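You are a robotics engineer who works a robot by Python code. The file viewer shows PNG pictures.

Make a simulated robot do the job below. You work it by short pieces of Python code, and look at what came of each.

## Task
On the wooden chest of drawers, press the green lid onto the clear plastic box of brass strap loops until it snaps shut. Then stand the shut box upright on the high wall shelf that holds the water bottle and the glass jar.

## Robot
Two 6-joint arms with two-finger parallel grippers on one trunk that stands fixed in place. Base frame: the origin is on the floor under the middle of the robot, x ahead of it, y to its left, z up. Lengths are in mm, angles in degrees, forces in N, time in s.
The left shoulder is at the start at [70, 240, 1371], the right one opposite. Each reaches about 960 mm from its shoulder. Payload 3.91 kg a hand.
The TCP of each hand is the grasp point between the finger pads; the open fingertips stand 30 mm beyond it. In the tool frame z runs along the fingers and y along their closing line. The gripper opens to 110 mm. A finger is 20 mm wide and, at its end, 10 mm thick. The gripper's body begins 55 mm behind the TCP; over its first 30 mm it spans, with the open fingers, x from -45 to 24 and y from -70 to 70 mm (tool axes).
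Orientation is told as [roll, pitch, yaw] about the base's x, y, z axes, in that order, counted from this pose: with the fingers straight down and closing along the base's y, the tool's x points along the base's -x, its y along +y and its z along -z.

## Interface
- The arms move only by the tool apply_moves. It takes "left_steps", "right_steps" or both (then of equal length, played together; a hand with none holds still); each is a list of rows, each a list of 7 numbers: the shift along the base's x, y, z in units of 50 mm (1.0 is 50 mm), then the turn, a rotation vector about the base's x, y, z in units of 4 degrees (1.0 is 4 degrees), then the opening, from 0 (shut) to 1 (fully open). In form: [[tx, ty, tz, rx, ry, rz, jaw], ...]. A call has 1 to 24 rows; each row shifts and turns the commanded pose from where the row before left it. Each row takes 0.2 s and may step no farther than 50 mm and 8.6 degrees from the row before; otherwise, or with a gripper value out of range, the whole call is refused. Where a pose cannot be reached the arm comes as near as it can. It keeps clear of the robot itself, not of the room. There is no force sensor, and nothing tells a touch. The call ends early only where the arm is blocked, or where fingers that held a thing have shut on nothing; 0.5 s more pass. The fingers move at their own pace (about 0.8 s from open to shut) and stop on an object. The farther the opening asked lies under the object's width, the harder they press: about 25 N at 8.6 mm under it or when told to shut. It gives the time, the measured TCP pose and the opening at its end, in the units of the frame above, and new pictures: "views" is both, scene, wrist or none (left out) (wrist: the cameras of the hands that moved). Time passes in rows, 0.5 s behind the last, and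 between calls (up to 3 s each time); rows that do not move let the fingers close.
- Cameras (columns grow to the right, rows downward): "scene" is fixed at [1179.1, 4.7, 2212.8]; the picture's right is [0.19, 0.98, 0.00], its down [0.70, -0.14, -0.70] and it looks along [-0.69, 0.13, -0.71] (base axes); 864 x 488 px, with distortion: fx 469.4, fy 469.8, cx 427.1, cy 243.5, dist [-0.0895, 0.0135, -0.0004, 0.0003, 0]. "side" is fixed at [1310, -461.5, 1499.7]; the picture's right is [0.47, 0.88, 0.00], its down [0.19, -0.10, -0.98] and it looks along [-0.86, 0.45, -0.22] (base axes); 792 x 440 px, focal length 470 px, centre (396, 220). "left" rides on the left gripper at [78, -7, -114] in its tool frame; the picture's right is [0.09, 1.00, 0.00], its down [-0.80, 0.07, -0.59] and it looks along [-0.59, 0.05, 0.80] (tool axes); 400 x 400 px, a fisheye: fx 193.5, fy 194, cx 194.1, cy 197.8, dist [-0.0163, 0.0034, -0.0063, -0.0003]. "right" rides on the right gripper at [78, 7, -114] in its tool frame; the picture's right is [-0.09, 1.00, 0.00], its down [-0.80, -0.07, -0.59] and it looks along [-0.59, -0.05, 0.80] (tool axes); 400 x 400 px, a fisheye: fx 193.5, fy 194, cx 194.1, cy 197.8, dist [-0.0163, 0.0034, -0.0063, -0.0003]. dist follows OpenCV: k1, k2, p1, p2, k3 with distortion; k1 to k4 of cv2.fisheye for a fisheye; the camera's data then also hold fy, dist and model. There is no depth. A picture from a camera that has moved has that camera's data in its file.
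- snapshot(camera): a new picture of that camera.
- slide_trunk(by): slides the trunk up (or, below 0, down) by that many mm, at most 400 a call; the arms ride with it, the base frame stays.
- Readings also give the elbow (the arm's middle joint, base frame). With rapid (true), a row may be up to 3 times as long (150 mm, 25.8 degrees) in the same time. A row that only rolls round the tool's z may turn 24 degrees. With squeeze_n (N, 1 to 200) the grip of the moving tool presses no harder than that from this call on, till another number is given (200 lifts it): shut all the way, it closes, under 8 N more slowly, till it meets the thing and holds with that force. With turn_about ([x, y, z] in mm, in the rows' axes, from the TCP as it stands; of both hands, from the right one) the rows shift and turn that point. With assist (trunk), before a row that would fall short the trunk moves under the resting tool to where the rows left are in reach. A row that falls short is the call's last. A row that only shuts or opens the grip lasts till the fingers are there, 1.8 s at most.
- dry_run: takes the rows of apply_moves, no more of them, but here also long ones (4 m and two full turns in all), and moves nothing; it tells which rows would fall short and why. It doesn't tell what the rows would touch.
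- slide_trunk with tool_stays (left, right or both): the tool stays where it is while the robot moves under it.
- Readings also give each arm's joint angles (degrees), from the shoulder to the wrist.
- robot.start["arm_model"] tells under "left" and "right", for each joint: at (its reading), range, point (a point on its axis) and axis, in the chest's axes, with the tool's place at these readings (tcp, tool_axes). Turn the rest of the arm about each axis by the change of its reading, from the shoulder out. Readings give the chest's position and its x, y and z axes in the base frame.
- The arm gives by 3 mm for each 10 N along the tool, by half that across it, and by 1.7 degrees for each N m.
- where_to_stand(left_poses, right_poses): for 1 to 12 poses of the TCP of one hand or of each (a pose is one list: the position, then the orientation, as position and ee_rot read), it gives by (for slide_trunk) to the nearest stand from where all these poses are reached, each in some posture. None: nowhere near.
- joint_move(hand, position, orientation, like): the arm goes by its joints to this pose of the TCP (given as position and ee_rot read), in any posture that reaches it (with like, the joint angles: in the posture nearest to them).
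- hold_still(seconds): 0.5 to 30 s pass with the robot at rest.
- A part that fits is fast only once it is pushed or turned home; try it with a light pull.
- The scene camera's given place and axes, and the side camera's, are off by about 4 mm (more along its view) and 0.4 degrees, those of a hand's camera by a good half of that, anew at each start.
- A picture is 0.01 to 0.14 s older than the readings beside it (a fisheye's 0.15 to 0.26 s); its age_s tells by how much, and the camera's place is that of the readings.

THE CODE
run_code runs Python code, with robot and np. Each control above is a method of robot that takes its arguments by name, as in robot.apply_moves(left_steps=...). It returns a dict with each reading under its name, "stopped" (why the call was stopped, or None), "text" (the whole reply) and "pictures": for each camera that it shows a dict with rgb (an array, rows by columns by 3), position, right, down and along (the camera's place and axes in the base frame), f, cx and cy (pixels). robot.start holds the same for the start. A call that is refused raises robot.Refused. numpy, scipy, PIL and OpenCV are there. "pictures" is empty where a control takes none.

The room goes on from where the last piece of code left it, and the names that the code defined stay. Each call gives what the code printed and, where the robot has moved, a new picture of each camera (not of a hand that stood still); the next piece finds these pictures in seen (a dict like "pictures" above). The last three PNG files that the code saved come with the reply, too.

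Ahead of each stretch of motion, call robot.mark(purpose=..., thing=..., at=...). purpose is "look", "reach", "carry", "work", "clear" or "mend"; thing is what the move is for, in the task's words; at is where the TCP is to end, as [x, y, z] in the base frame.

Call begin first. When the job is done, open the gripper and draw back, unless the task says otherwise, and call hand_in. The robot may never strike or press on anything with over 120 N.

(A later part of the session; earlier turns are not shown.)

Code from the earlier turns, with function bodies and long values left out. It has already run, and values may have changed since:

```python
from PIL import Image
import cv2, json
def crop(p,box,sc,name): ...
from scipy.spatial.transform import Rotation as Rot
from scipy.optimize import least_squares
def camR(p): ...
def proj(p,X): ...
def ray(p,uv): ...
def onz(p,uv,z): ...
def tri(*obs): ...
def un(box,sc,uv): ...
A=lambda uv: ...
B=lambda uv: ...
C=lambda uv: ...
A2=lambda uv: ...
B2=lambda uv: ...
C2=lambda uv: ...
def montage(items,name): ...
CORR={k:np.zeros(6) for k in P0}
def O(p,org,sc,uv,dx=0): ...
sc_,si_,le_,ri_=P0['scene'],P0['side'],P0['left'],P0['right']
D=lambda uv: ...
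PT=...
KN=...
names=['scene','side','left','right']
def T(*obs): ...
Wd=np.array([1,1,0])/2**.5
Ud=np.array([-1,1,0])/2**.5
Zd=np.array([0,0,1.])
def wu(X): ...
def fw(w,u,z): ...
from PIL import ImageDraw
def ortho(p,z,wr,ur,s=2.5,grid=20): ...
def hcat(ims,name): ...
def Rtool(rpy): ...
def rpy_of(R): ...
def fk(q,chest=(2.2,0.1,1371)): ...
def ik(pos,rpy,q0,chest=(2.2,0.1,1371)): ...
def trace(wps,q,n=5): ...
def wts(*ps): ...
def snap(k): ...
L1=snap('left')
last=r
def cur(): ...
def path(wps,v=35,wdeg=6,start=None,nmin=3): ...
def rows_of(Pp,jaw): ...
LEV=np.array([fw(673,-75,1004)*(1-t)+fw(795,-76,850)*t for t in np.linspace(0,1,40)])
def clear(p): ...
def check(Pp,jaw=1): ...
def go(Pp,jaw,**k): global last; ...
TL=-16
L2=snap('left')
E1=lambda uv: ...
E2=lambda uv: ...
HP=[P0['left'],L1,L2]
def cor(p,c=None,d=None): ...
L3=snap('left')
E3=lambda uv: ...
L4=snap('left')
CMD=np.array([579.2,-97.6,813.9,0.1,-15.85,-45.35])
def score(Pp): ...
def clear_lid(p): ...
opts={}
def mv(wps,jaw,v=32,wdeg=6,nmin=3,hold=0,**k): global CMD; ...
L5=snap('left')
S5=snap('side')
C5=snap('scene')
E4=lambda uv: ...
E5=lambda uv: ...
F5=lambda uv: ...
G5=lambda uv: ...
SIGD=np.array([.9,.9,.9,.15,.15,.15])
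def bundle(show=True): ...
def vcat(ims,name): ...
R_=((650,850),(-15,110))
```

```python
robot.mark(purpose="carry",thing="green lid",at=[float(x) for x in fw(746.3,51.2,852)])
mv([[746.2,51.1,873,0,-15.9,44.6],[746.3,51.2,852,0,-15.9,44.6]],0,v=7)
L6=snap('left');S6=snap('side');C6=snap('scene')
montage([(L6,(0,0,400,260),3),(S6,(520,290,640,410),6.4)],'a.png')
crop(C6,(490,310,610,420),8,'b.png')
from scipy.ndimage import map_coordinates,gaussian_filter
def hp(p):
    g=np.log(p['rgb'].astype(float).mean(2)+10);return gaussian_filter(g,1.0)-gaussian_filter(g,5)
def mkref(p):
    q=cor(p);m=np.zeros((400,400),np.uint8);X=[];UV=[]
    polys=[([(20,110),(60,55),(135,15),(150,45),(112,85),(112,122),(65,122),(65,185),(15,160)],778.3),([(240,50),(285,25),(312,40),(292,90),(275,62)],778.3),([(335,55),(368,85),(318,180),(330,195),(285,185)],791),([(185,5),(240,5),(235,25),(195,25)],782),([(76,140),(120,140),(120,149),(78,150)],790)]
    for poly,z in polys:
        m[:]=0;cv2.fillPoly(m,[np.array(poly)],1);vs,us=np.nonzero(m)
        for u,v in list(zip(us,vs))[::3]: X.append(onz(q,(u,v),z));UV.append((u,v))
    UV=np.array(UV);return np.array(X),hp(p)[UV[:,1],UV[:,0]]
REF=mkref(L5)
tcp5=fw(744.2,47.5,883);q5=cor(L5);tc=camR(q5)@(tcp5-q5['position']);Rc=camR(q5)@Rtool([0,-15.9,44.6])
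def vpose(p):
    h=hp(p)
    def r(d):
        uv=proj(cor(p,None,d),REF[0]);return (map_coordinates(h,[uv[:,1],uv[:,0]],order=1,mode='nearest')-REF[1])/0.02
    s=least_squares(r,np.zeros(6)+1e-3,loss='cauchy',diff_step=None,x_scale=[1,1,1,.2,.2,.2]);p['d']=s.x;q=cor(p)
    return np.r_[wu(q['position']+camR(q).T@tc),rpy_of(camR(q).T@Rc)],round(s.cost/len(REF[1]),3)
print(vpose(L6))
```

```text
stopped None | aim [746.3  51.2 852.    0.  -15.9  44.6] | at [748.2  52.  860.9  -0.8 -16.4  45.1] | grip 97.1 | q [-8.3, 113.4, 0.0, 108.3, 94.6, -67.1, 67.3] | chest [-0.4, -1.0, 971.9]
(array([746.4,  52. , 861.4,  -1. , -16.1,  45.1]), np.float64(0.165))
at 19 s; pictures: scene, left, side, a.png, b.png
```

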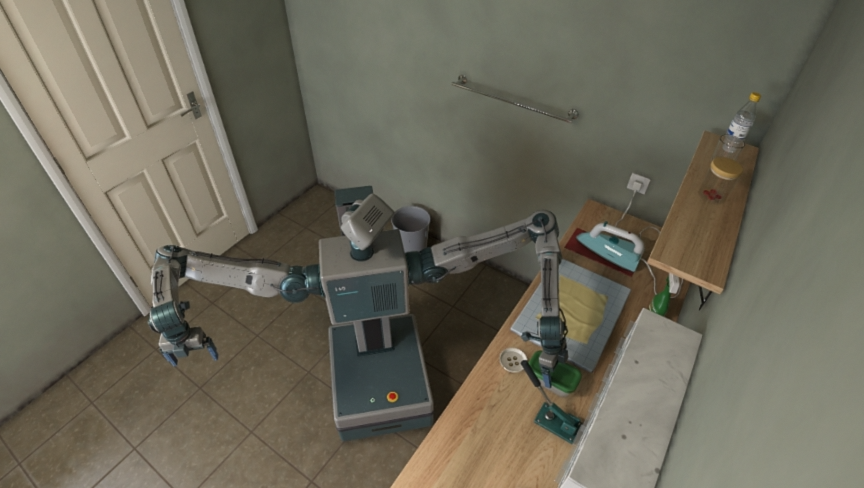

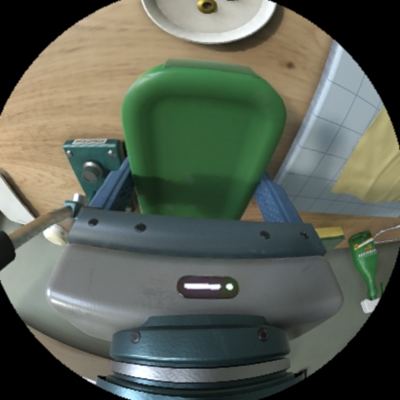

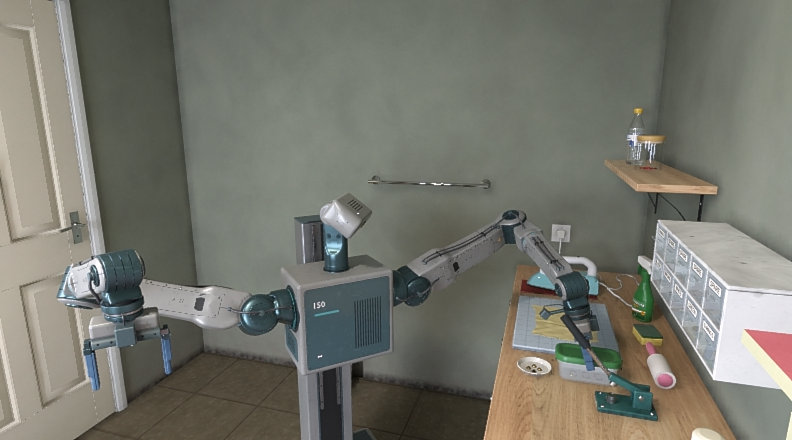

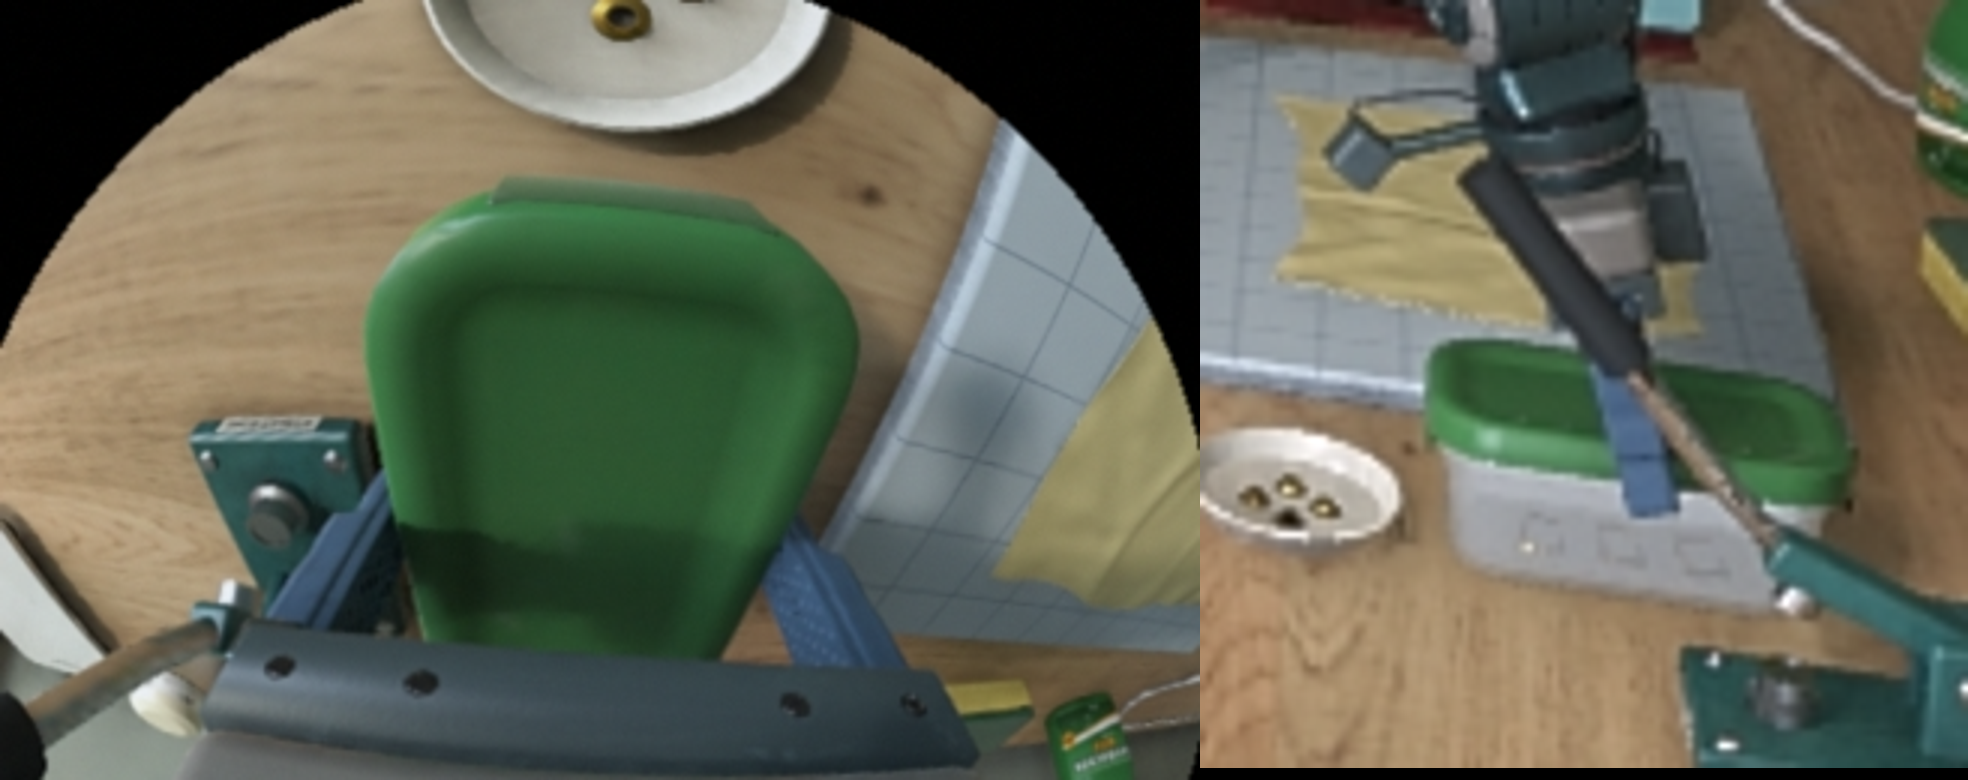

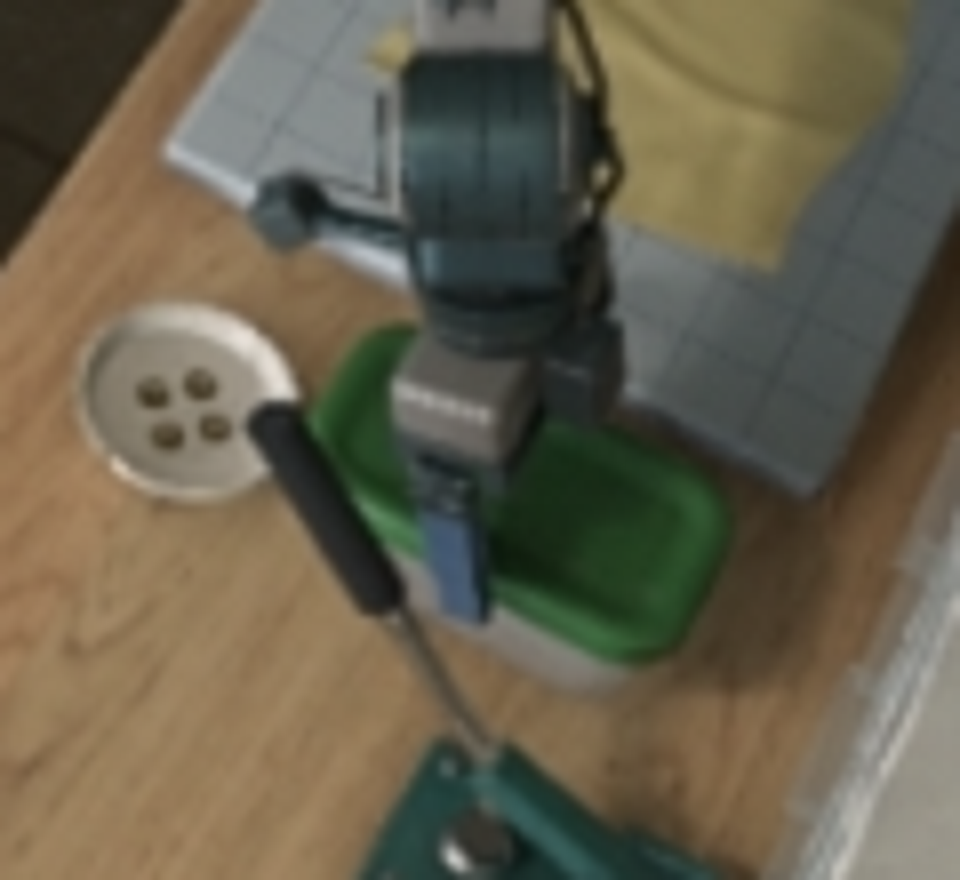

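```python
def avg(k,n=6):
    ps=[snap(k) for _ in range(n)];p=ps[0];p['rgb']=np.mean([q['rgb'].astype(float) for q in ps],0).round().astype(np.uint8);return p
S6=avg('side');C6=avg('scene');L6b=avg('left');print(vpose(L6b))
montage([(si_,(548,335,628,390),11),(S6,(548,335,628,390),11)],'a.png')
hcat([ortho(L6b,851,*R_,4.5,10),ortho(C6,851,*R_,4.5,10)],'b.png')
hcat([ortho(p,778.3,(560,880),(-130,180),2,20) for p in(L1,L2,L5)],'c.png')
```

```text
(array([746.4,  52. , 861.4,  -1. , -16.1,  45.1]), np.float64(0.165))
at 19 s; pictures: a.png, b.png, c.png
```

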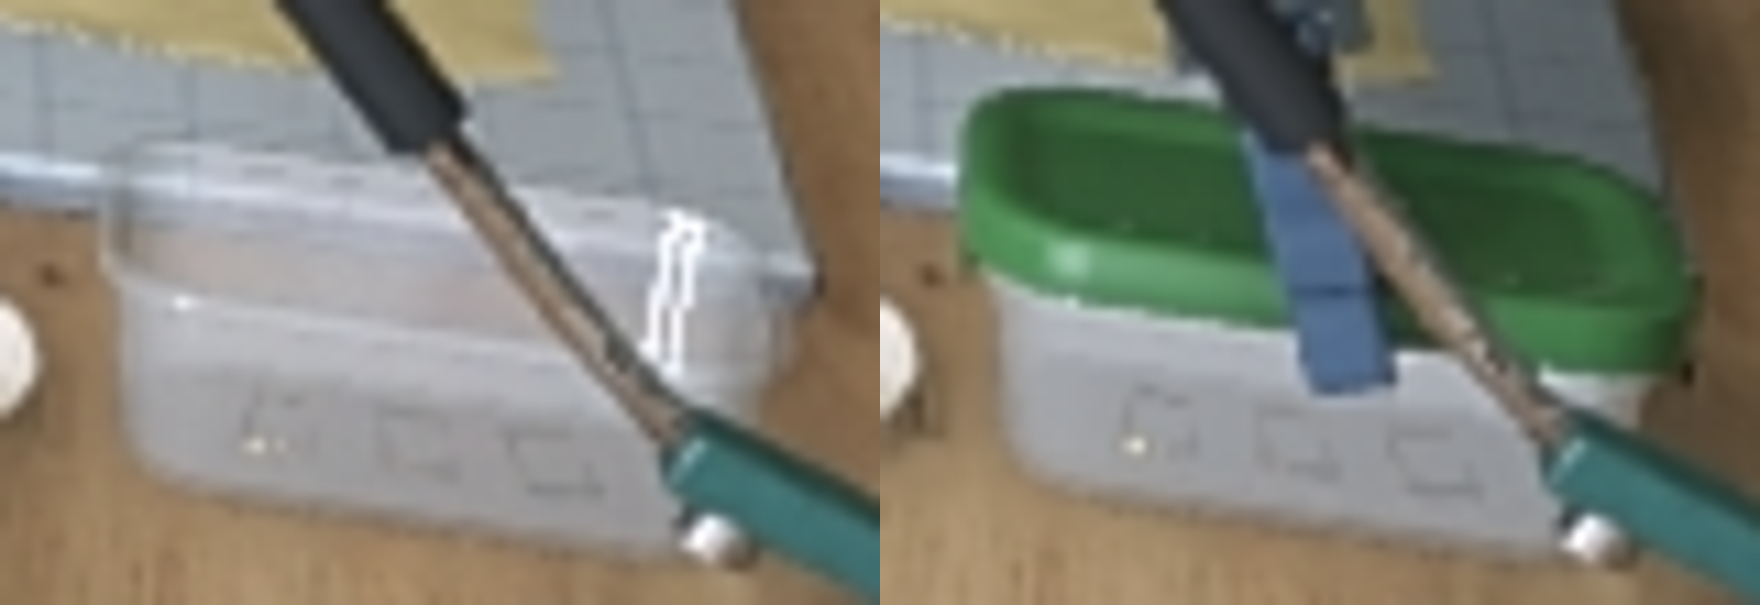

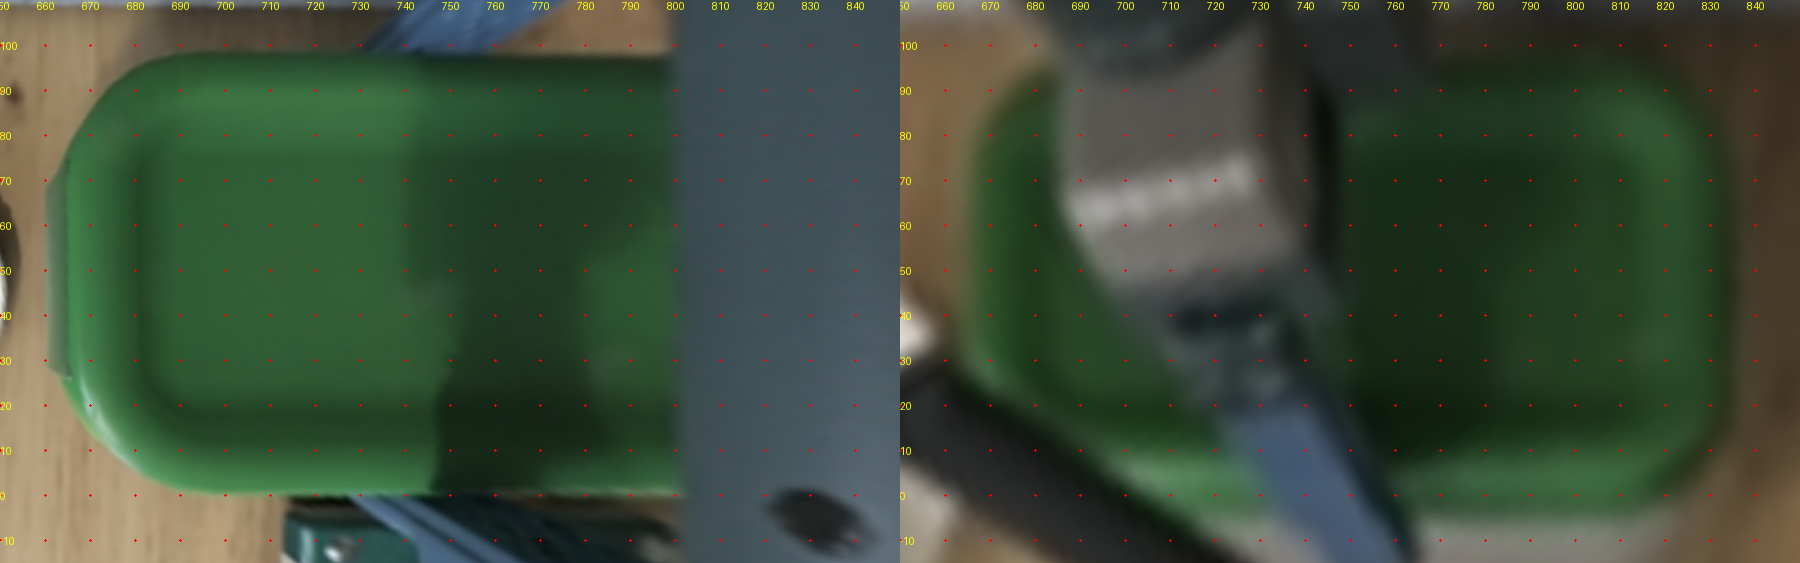

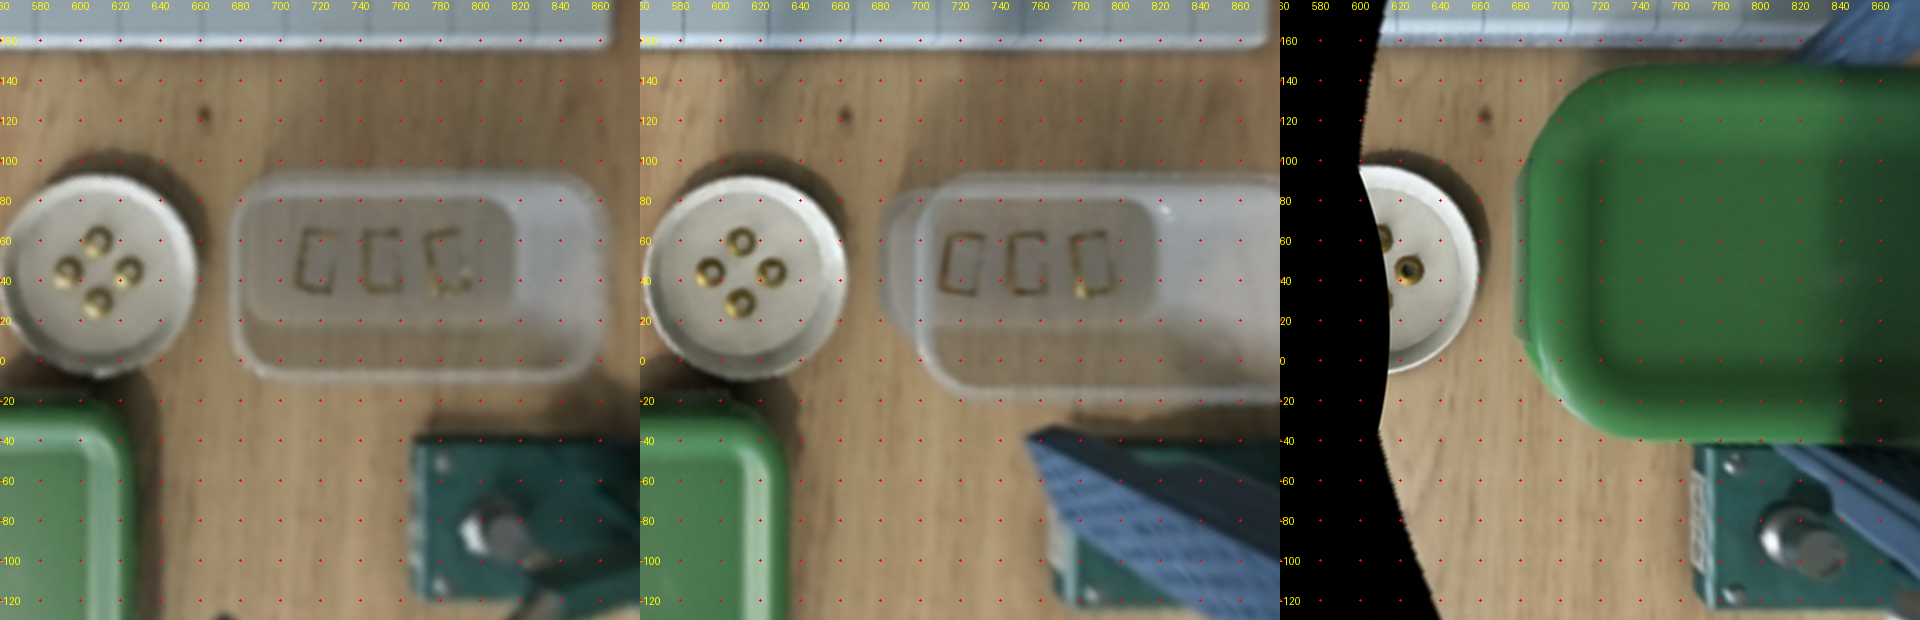

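```python
qc,e=ik(fw(*CMD[:3]),CMD[3:],last['left_joint angles'],[1,-.6,971.2]);print('ik cmd',qc,'meas',last['left_joint angles'])
robot.mark(purpose="work",thing="green lid",at=[float(x) for x in fw(746.3,51.0,850)])
mv([[746.3,50.8,844,0.4,-15.9,44.5]],0,v=4,hold=1)
L7=avg('left',3);S7=avg('side');print(vpose(L7))
montage([(L6b,(60,20,340,240),3.3),(L7,(60,20,340,240),3.3)],'a.png')
montage([(S6,(548,335,628,390),11),(S7,(548,335,628,390),11)],'b.png')
```

```text
ik cmd [-10.4 114.5   0.  108.3  94.9 -65.8  67.5] meas [-8.3, 113.4, 0.0, 108.3, 94.6, -67.1, 67.3]
stopped None | aim [746.3  50.8 844.    0.4 -15.9  44.5] | at [746.4  50.8 851.6  -0.2 -16.7  45. ] | grip 97.9 | q [-9.3, 113.2, 0.0, 108.8, 93.3, -66.7, 68.2] | chest [-0.5, -1.1, 971.8]
(array([745.7,  52.6, 853. ,  -0.5, -16.1,  44.9]), np.float64(0.215))
at 21 s; pictures: scene, left, side, a.png, b.png
```

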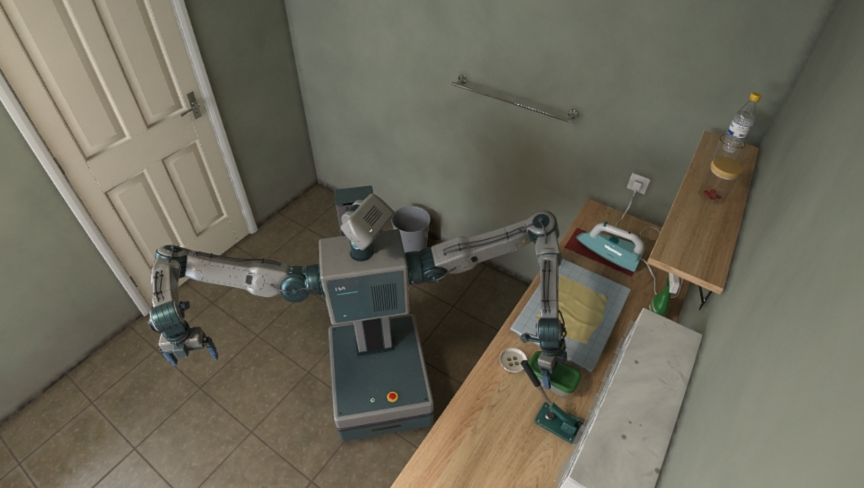

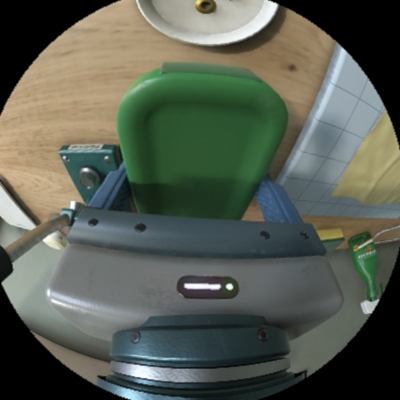

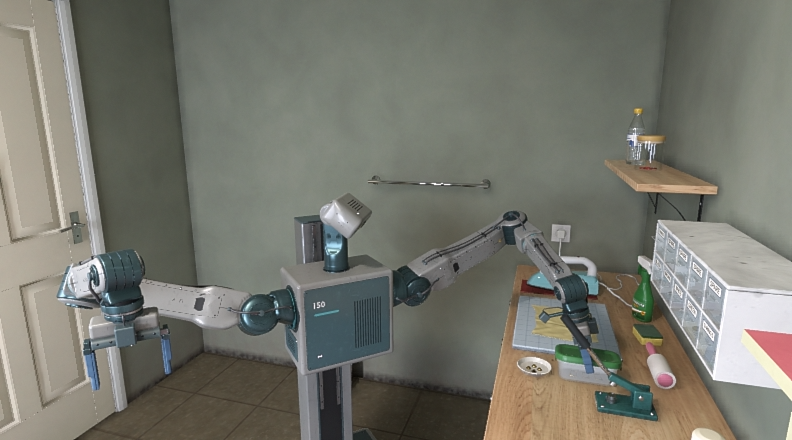

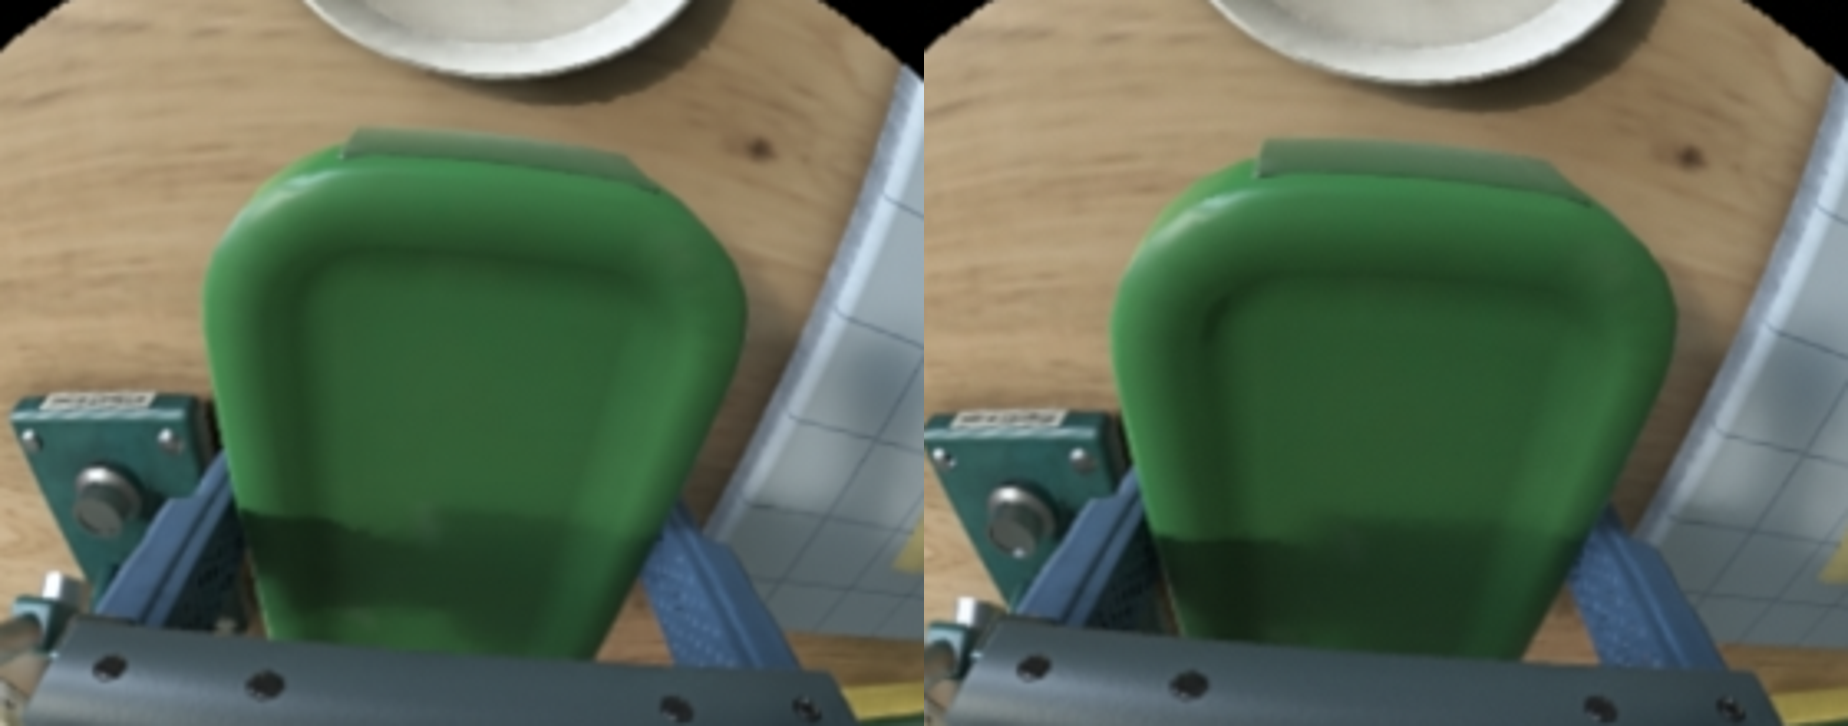

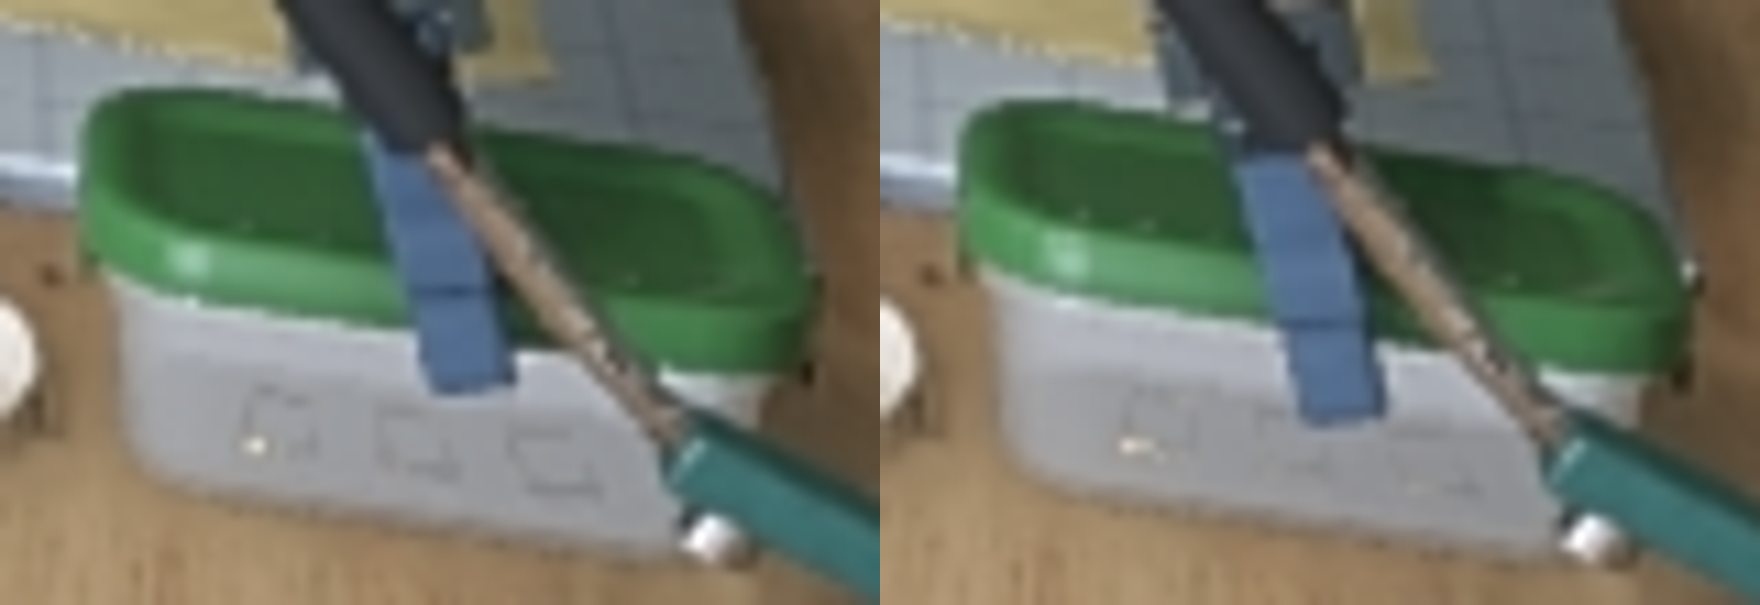

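```python
C7=avg('scene')
def sil(p,c3):
    im=p['rgb'].astype(float);g=(im[...,1]-(im[...,0]+im[...,2])/2)/(im.mean(2)+15);gb=(im[...,1]-im[...,2])/(im.mean(2)+15);gr=(im[...,1]-im[...,0])/(im.mean(2)+15)
    s=np.minimum(gb,gr);K=4
    su=cv2.resize(s,None,fx=K,fy=K,interpolation=cv2.INTER_CUBIC);m=(su>0.08).astype(np.uint8)
    n,lab=cv2.connectedComponents(m);uv=((proj(cor(p),c3)[0]+.5)*K).astype(int)
    m=(lab==lab[uv[1],uv[0]]).astype(np.uint8);cs,_=cv2.findContours(m,cv2.RETR_EXTERNAL,cv2.CHAIN_APPROX_NONE)
    c=max(cs,key=len)[:,0].astype(float);c=(c+.5)/K-.5
    cs_=gaussian_filter(c,(5,0),mode='wrap');t=np.gradient(cs_,axis=0);t/=np.linalg.norm(t,axis=1)[:,None]+1e-9;nn=np.c_[t[:,1],-t[:,0]]
    out=[];st=max(3,len(c)//130);ts=np.linspace(-2.5,2.5,21)
    for a,b in zip(cs_[::st],nn[::st]):
        q=a+ts[:,None]*b;col=np.stack([map_coordinates(im[...,k],[q[:,1],q[:,0]],order=1) for k in range(3)],1)
        d=col[-1]-col[0]
        if np.linalg.norm(d)<25: continue
        f=np.clip((col-col[0])@d/(d@d),0,1);out.append(a+b*(2.5-np.trapezoid(f,ts)))
    return np.array(out)
BW=np.array([Wd,Ud,Zd])
def sdf(X,sh):
    a,b,rc,h,rt,fl,ft,fd=sh   # half length, half width, corner, height above skirt bottom, top rounding, flap half width, thickness, depth
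    qx=np.abs(X[...,0])-(a-rc);qy=np.abs(X[...,1])-(b-rc)
    d2=np.hypot(np.maximum(qx,0),np.maximum(qy,0))+np.minimum(np.maximum(qx,qy),0)-rc
    e1=d2+rt;e2=X[...,2]-(h-rt)
    d=np.hypot(np.maximum(e1,0),np.maximum(e2,0))+np.minimum(np.maximum(e1,e2),0)-rt
    d=np.maximum(d,-X[...,2])
    f=np.maximum(np.maximum(np.abs(np.abs(X[...,0])-a)-ft,np.abs(X[...,1])-fl),np.maximum(-fd-X[...,2],X[...,2]-9))
    return np.minimum(d,f)
def prep(p,c3):
    q=cor(p);uv=sil(p,c3);return dict(p=p,uv=uv,o=BW@q['position'],d=np.array([BW@ray(q,x) for x in uv]))
TS=np.linspace(-95,95,191)
def resid(v,pose,sh):
    R=Rot.from_euler('xyz',pose[3:],degrees=True).as_matrix();o=(v['o']-pose[:3])@R;d=v['d']@R
    t0=-(d@o);t=t0[:,None]+TS;s=sdf(o+t[...,None]*d[:,None],sh);tb=t[np.arange(len(t)),s.argmin(1)]
    for w in(1,.1):
        t=tb[:,None]+np.linspace(-w,w,21);s=sdf(o+t[...,None]*d[:,None],sh);tb=t[np.arange(len(t)),s.argmin(1)]
    return s.min(1)/(tb/v['p']['f'])/0.3
V0=[prep(p,fw(579,-100,802)) for p in(L1,L2,L3,sc_,si_)]
x0=np.r_[578.5,-100,789,89.8,85.5,48.5,27,16,4,23.5,1.5,10]
s=least_squares(lambda x:np.concatenate([resid(v,np.r_[x[:3],0,0,x[3]],x[4:]) for v in V0]),x0,loss='cauchy',diff_step=1e-4)
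print(np.round(s.x,2).tolist(),s.cost);SH=s.x[4:]
def fitlid(ps,pose0,seed=None):
    pose0=np.array(pose0,float)
    V=[prep(p,fw(pose0[0]+(50 if p['name']=='scene' else -45),pose0[1],pose0[2]+13)) for p in ps]
    x=np.ones(6)*10
    for fs in(3,1):
        s=least_squares(lambda x:np.concatenate([resid(v,pose0+x-10,SH) for v in V]),x,loss='arctan',f_scale=fs*1.5,diff_step=2e-3);x=s.x
    return pose0+x-10
for nm,ps,z in(('5',(L5,S5,C5),858),('6',(L6b,S6,C6),838),('7',(L7,S7,C7),836)):
    print(nm,np.round(fitlid(ps,[749,48,z,0,0,0]),2).tolist())
hcat([ortho(si_,836.6,(650,850),(-110,110),4,10),ortho(S7,836.6,(650,850),(-110,110),4,10)],'a.png')
hcat([ortho(p,779,(660,850),(-15,120),3.4,10) for p in(sc_,C6,C7)],'b.png')
```

```text
[578.69, -97.93, 788.56, 90.37, 81.51, 47.52, 27.54, 16.79, -33.98, 62.54, 0.01, 70.66] 265.9669825963251
5 [745.3, 44.66, 859.05, 0.53, -4.4, -2.7]
6 [747.76, 48.84, 838.21, -2.45, -0.72, -0.94]
7 [746.7, 47.75, 837.17, -6.34, -3.23, -3.26]
at 21 s; pictures: a.png, b.png
```

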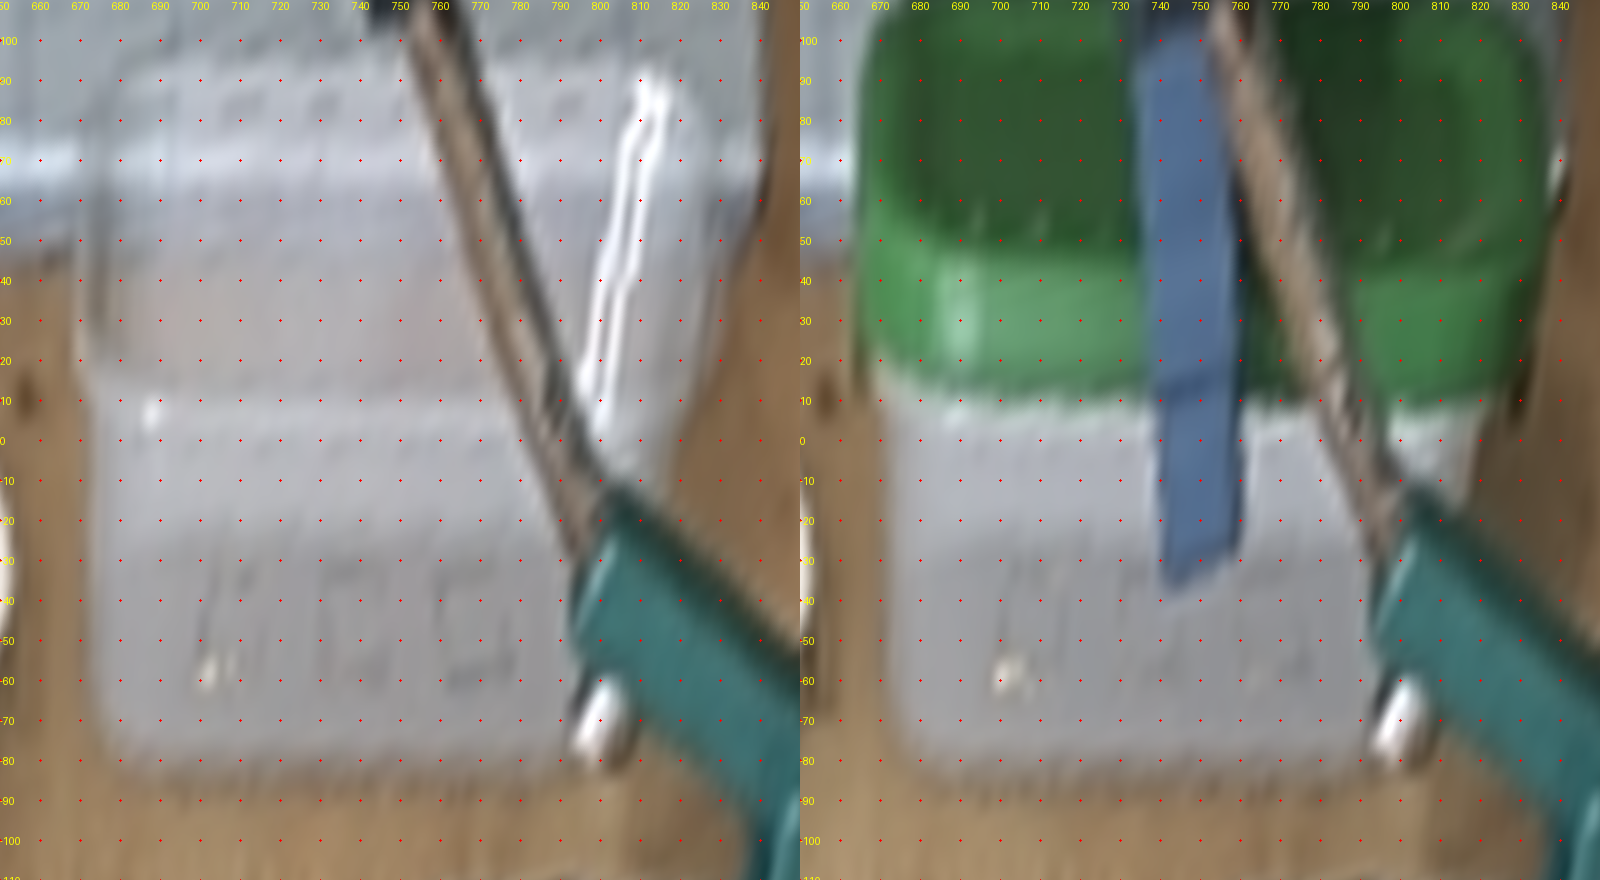

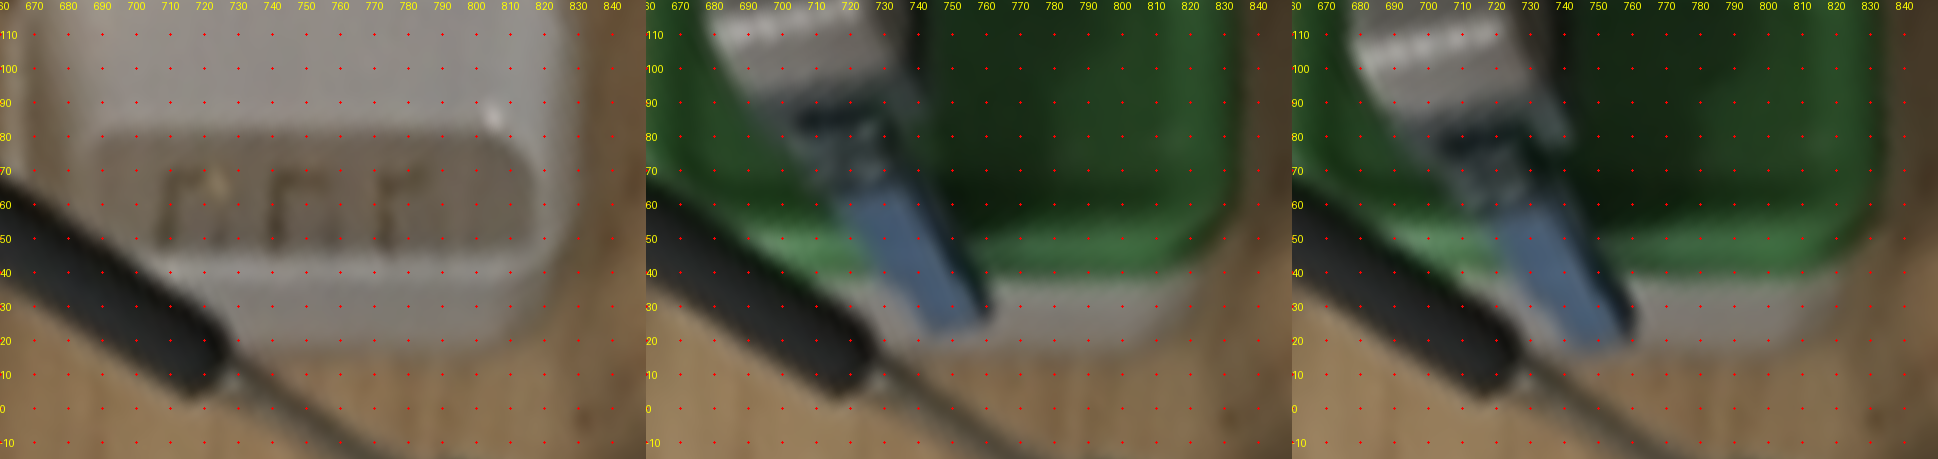

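```python
def gate(v,pose,sh,mm):
    r=resid(v,np.array(pose,float),sh)*0.3*np.linalg.norm(v['o']-np.array(pose[:3]))/v['p']['f'];k=np.abs(r)<mm
    return dict(p=v['p'],uv=v['uv'][k],o=v['o'],d=v['d'][k])
x0=np.r_[578.5,-100,789,89.8,85.5,48.5,27,15,4,23.5,1.0,10]
Vg=[gate(v,np.r_[x0[:3],0,0,x0[3]],x0[4:],3) for v in V0]
sg=np.r_[5,5,5,2,2,1,3,3,1.5,2,.7,2]
s=least_squares(lambda y:np.r_[np.concatenate([resid(v,np.r_[(x0+y-10)[:3],0,0,(x0+y-10)[3]],(x0+y-10)[4:]) for v in Vg]),(y-10)/sg],np.ones(12)*10,loss='soft_l1',diff_step=2e-3,bounds=(10-2*sg,10+2*sg))
xs=x0+s.x-10;print(np.round(xs,2).tolist(),s.cost,[len(v['uv']) for v in Vg]);SH=xs[4:]
def fitlid(ps,pose0,name=None):
    pose=np.array(pose0,float)
    V=[prep(p,fw(pose[0]+(50 if p['name']=='scene' else -45),pose[1],pose[2]+13)) for p in ps]
    for mm in(4,2,1.5):
        Vg=[gate(v,pose,SH,mm) for v in V];p0=pose.copy()
        s=least_squares(lambda x:np.concatenate([resid(v,p0+x-10,SH) for v in Vg]),np.ones(6)*10,loss='cauchy',diff_step=2e-3);pose=p0+s.x-10
    if name:
        ims=[]
        for v,g in zip(V,Vg):
            lo=(v['uv'].min(0)-8).astype(int);hi=(v['uv'].max(0)+8).astype(int);k=600/(hi-lo).max()
            im=Image.fromarray(v['p']['rgb']).crop((*lo,*hi));im=im.resize((int(im.width*k),int(im.height*k)),Image.BICUBIC);d=ImageDraw.Draw(im)
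            for pts,col in((v['uv'],'blue'),(g['uv'],'red')):
                for u in (pts-lo+.5)*k: d.ellipse((u[0]-1.5,u[1]-1.5,u[0]+1.5,u[1]+1.5),fill=col)
            ims.append(im)
        hcat(ims,name)
    return np.round(pose,2).tolist(),round(s.cost),[len(g['uv']) for g in Vg]
for nm,ps,p0,f in(('5',(L5,S5,C5),[747.7,45.9,858,0,0,-.3],'a.png'),('6',(L6b,S6,C6),[750,49.5,838,-2,0,-.3],'b.png'),('7',(L7,S7,C7),[749.5,49.5,836,-5,0,-.3],'c.png')):
    print(nm,fitlid(ps,p0,f))
```

```text
[578.68, -99.27, 787.89, 90.05, 83.09, 48.2, 28.19, 16.39, 1.0, 27.5, 0.07, 14.0] 410.7249806933914 [113, 101, 94, 137, 134]
5 ([746.63, 45.29, 857.97, -0.01, -1.75, -1.07], 47, [85, 84, 48])
6 ([748.86, 49.42, 837.69, -3.25, -0.03, -0.58], 40, [105, 86, 34])
7 ([748.46, 49.54, 834.8, -6.82, 0.96, -0.41], 37, [87, 80, 36])
at 21 s; pictures: a.png, b.png, c.png
```

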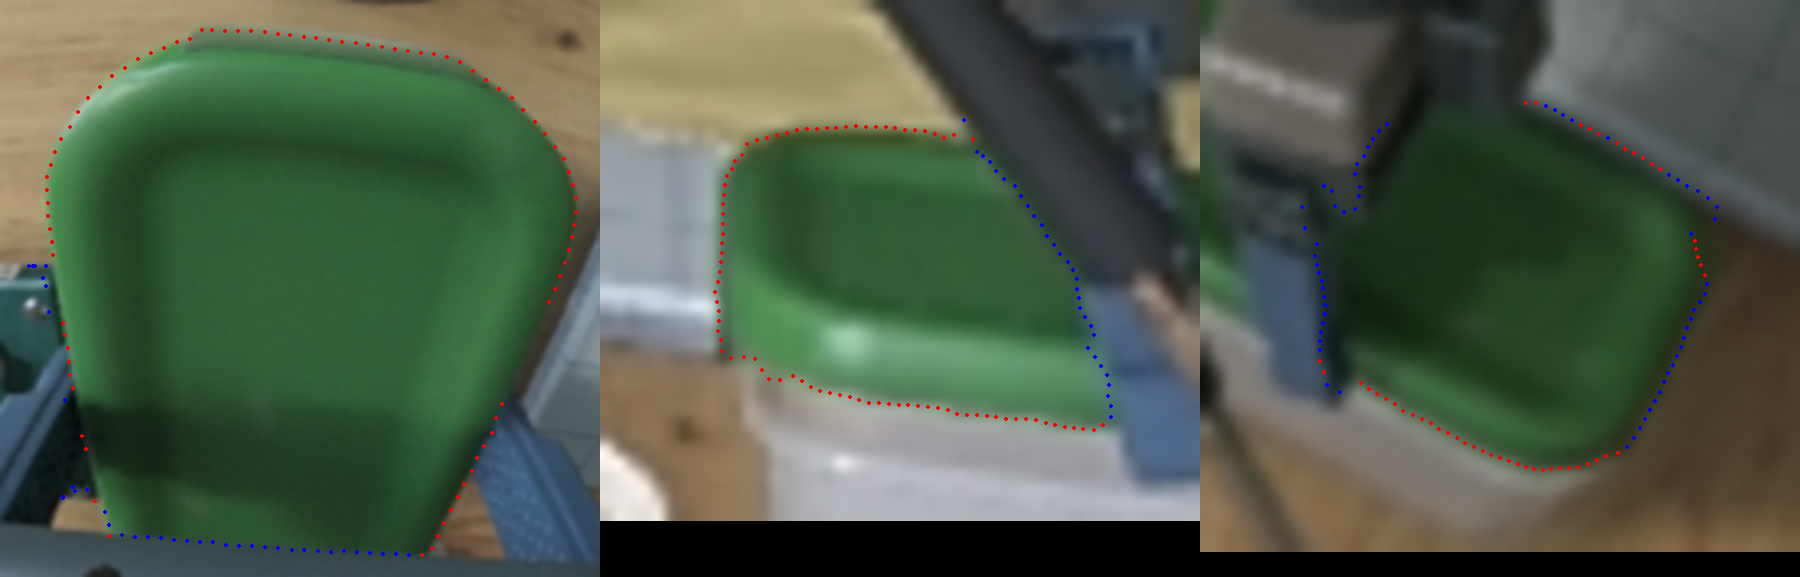

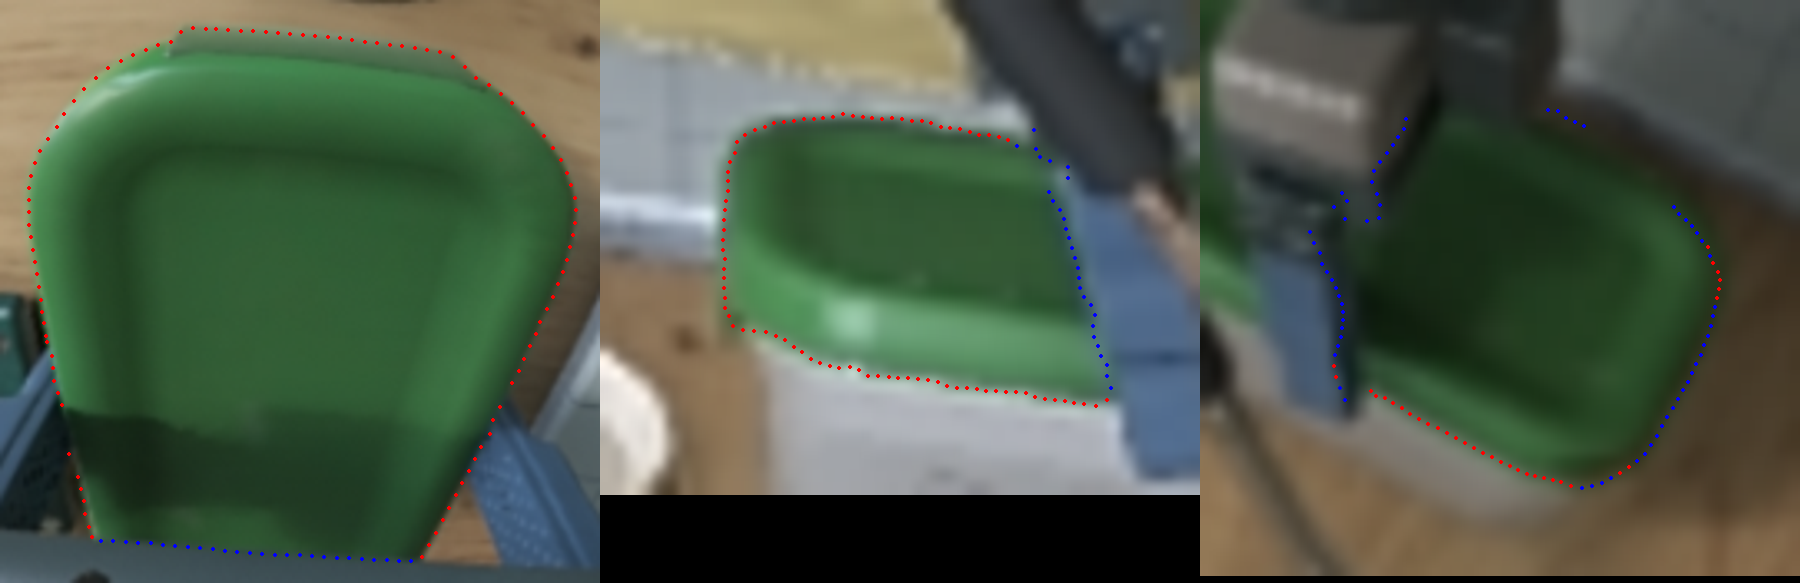

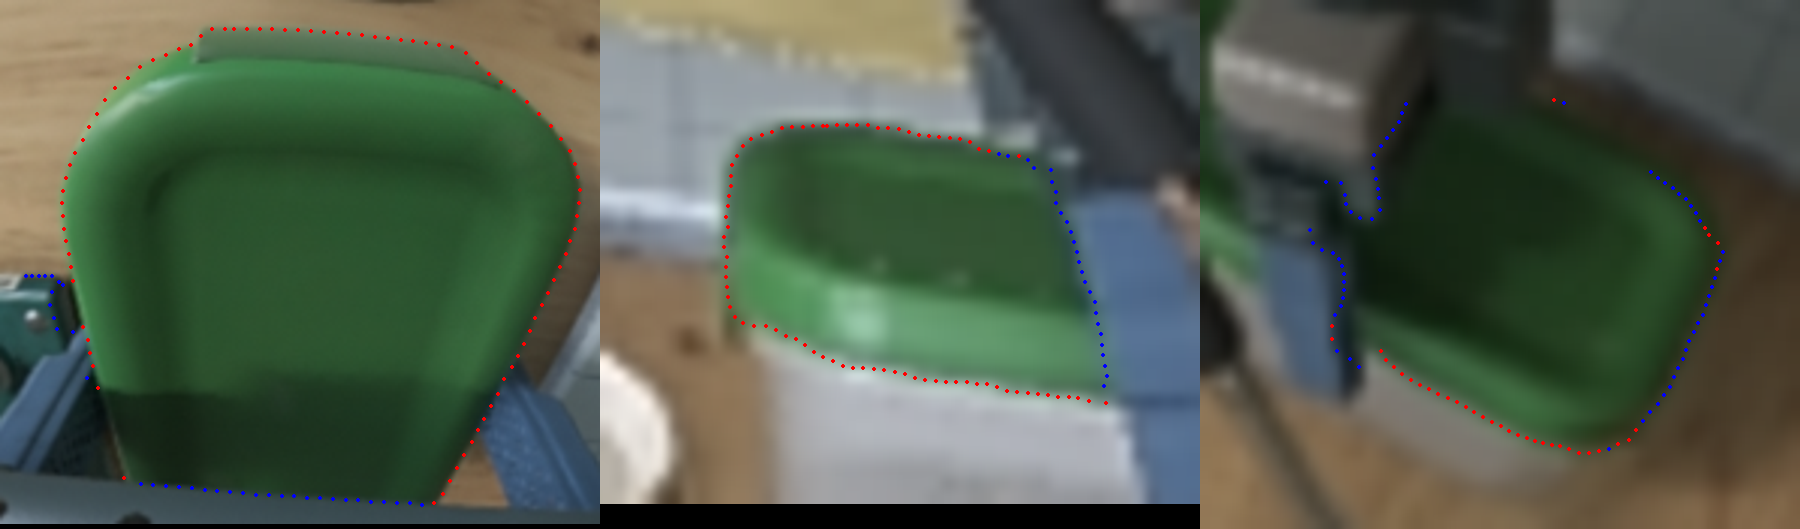

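```python
robot.mark(purpose="mend",thing="green lid",at=[float(x) for x in fw(745.8,49.3,843)])
mv([[745.9,51.2,852.5,0.1,-15.9,44.5],[745.8,49.3,853.3,0,-15.9,44.5]],0,v=4)
L8=avg('left',3);S8=avg('side');C8=avg('scene');print(vpose(L8))
print(fitlid((L8,S8,C8),[748.5,47,835,-6,0,-.4]))
def boxshift(p,ref):
    out=[]
    for wr in((728,738),(768,800)):
        ws=np.arange(*wr,1.);us=np.arange(8,28,.5);Wg,Ug=np.meshgrid(ws,us)
        def prof(q,du):
            uv=proj(cor(q),(Wg[...,None]*Wd+(Ug[...,None]+du)*Ud+779*Zd).reshape(-1,3));im=q['rgb'].astype(float)
            f=map_coordinates(im[...,2]/(im[...,0]+1),[uv[:,1],uv[:,0]],order=3).reshape(Wg.shape).mean(1);return (f-f[:4].mean())/(f[-4:].mean()-f[:4].mean())
        out.append(round(-(prof(p,0).sum()-prof(ref,0).sum())*.5,2))
    return out
for p in(C5,C6,C7,C8): print(boxshift(p,sc_))
montage([(L7,(60,20,340,240),3.3),(L8,(60,20,340,240),3.3)],'a.png')
montage([(S7,(548,335,628,390),11),(S8,(548,335,628,390),11)],'b.png')
hcat([ortho(p,779,(660,850),(-15,120),3.4,10) for p in(sc_,C7,C8)],'c.png')
```

```text
stopped None | aim [745.8  49.3 853.3  -0.  -15.9  44.5] | at [744.7  50.9 853.    0.2 -16.1  44.6] | grip 97.9 | q [-9.5, 114.3, 0.0, 108.8, 94.5, -66.7, 67.9] | chest [2.7, 1.1, 971.1]
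(array([744.9,  51.7, 853.4,   0. , -15.6,  44.6]), np.float64(0.186))
([747.56, 48.69, 835.61, -6.42, 1.31, -0.68], 36, [86, 79, 36])
[np.float64(-0.26), np.float64(-0.18)]
[np.float64(0.63), np.float64(-0.13)]
[np.float64(0.91), np.float64(-0.32)]
[np.float64(1.13), np.float64(-0.56)]
at 22 s; pictures: scene, side, a.png, b.png, c.png
```

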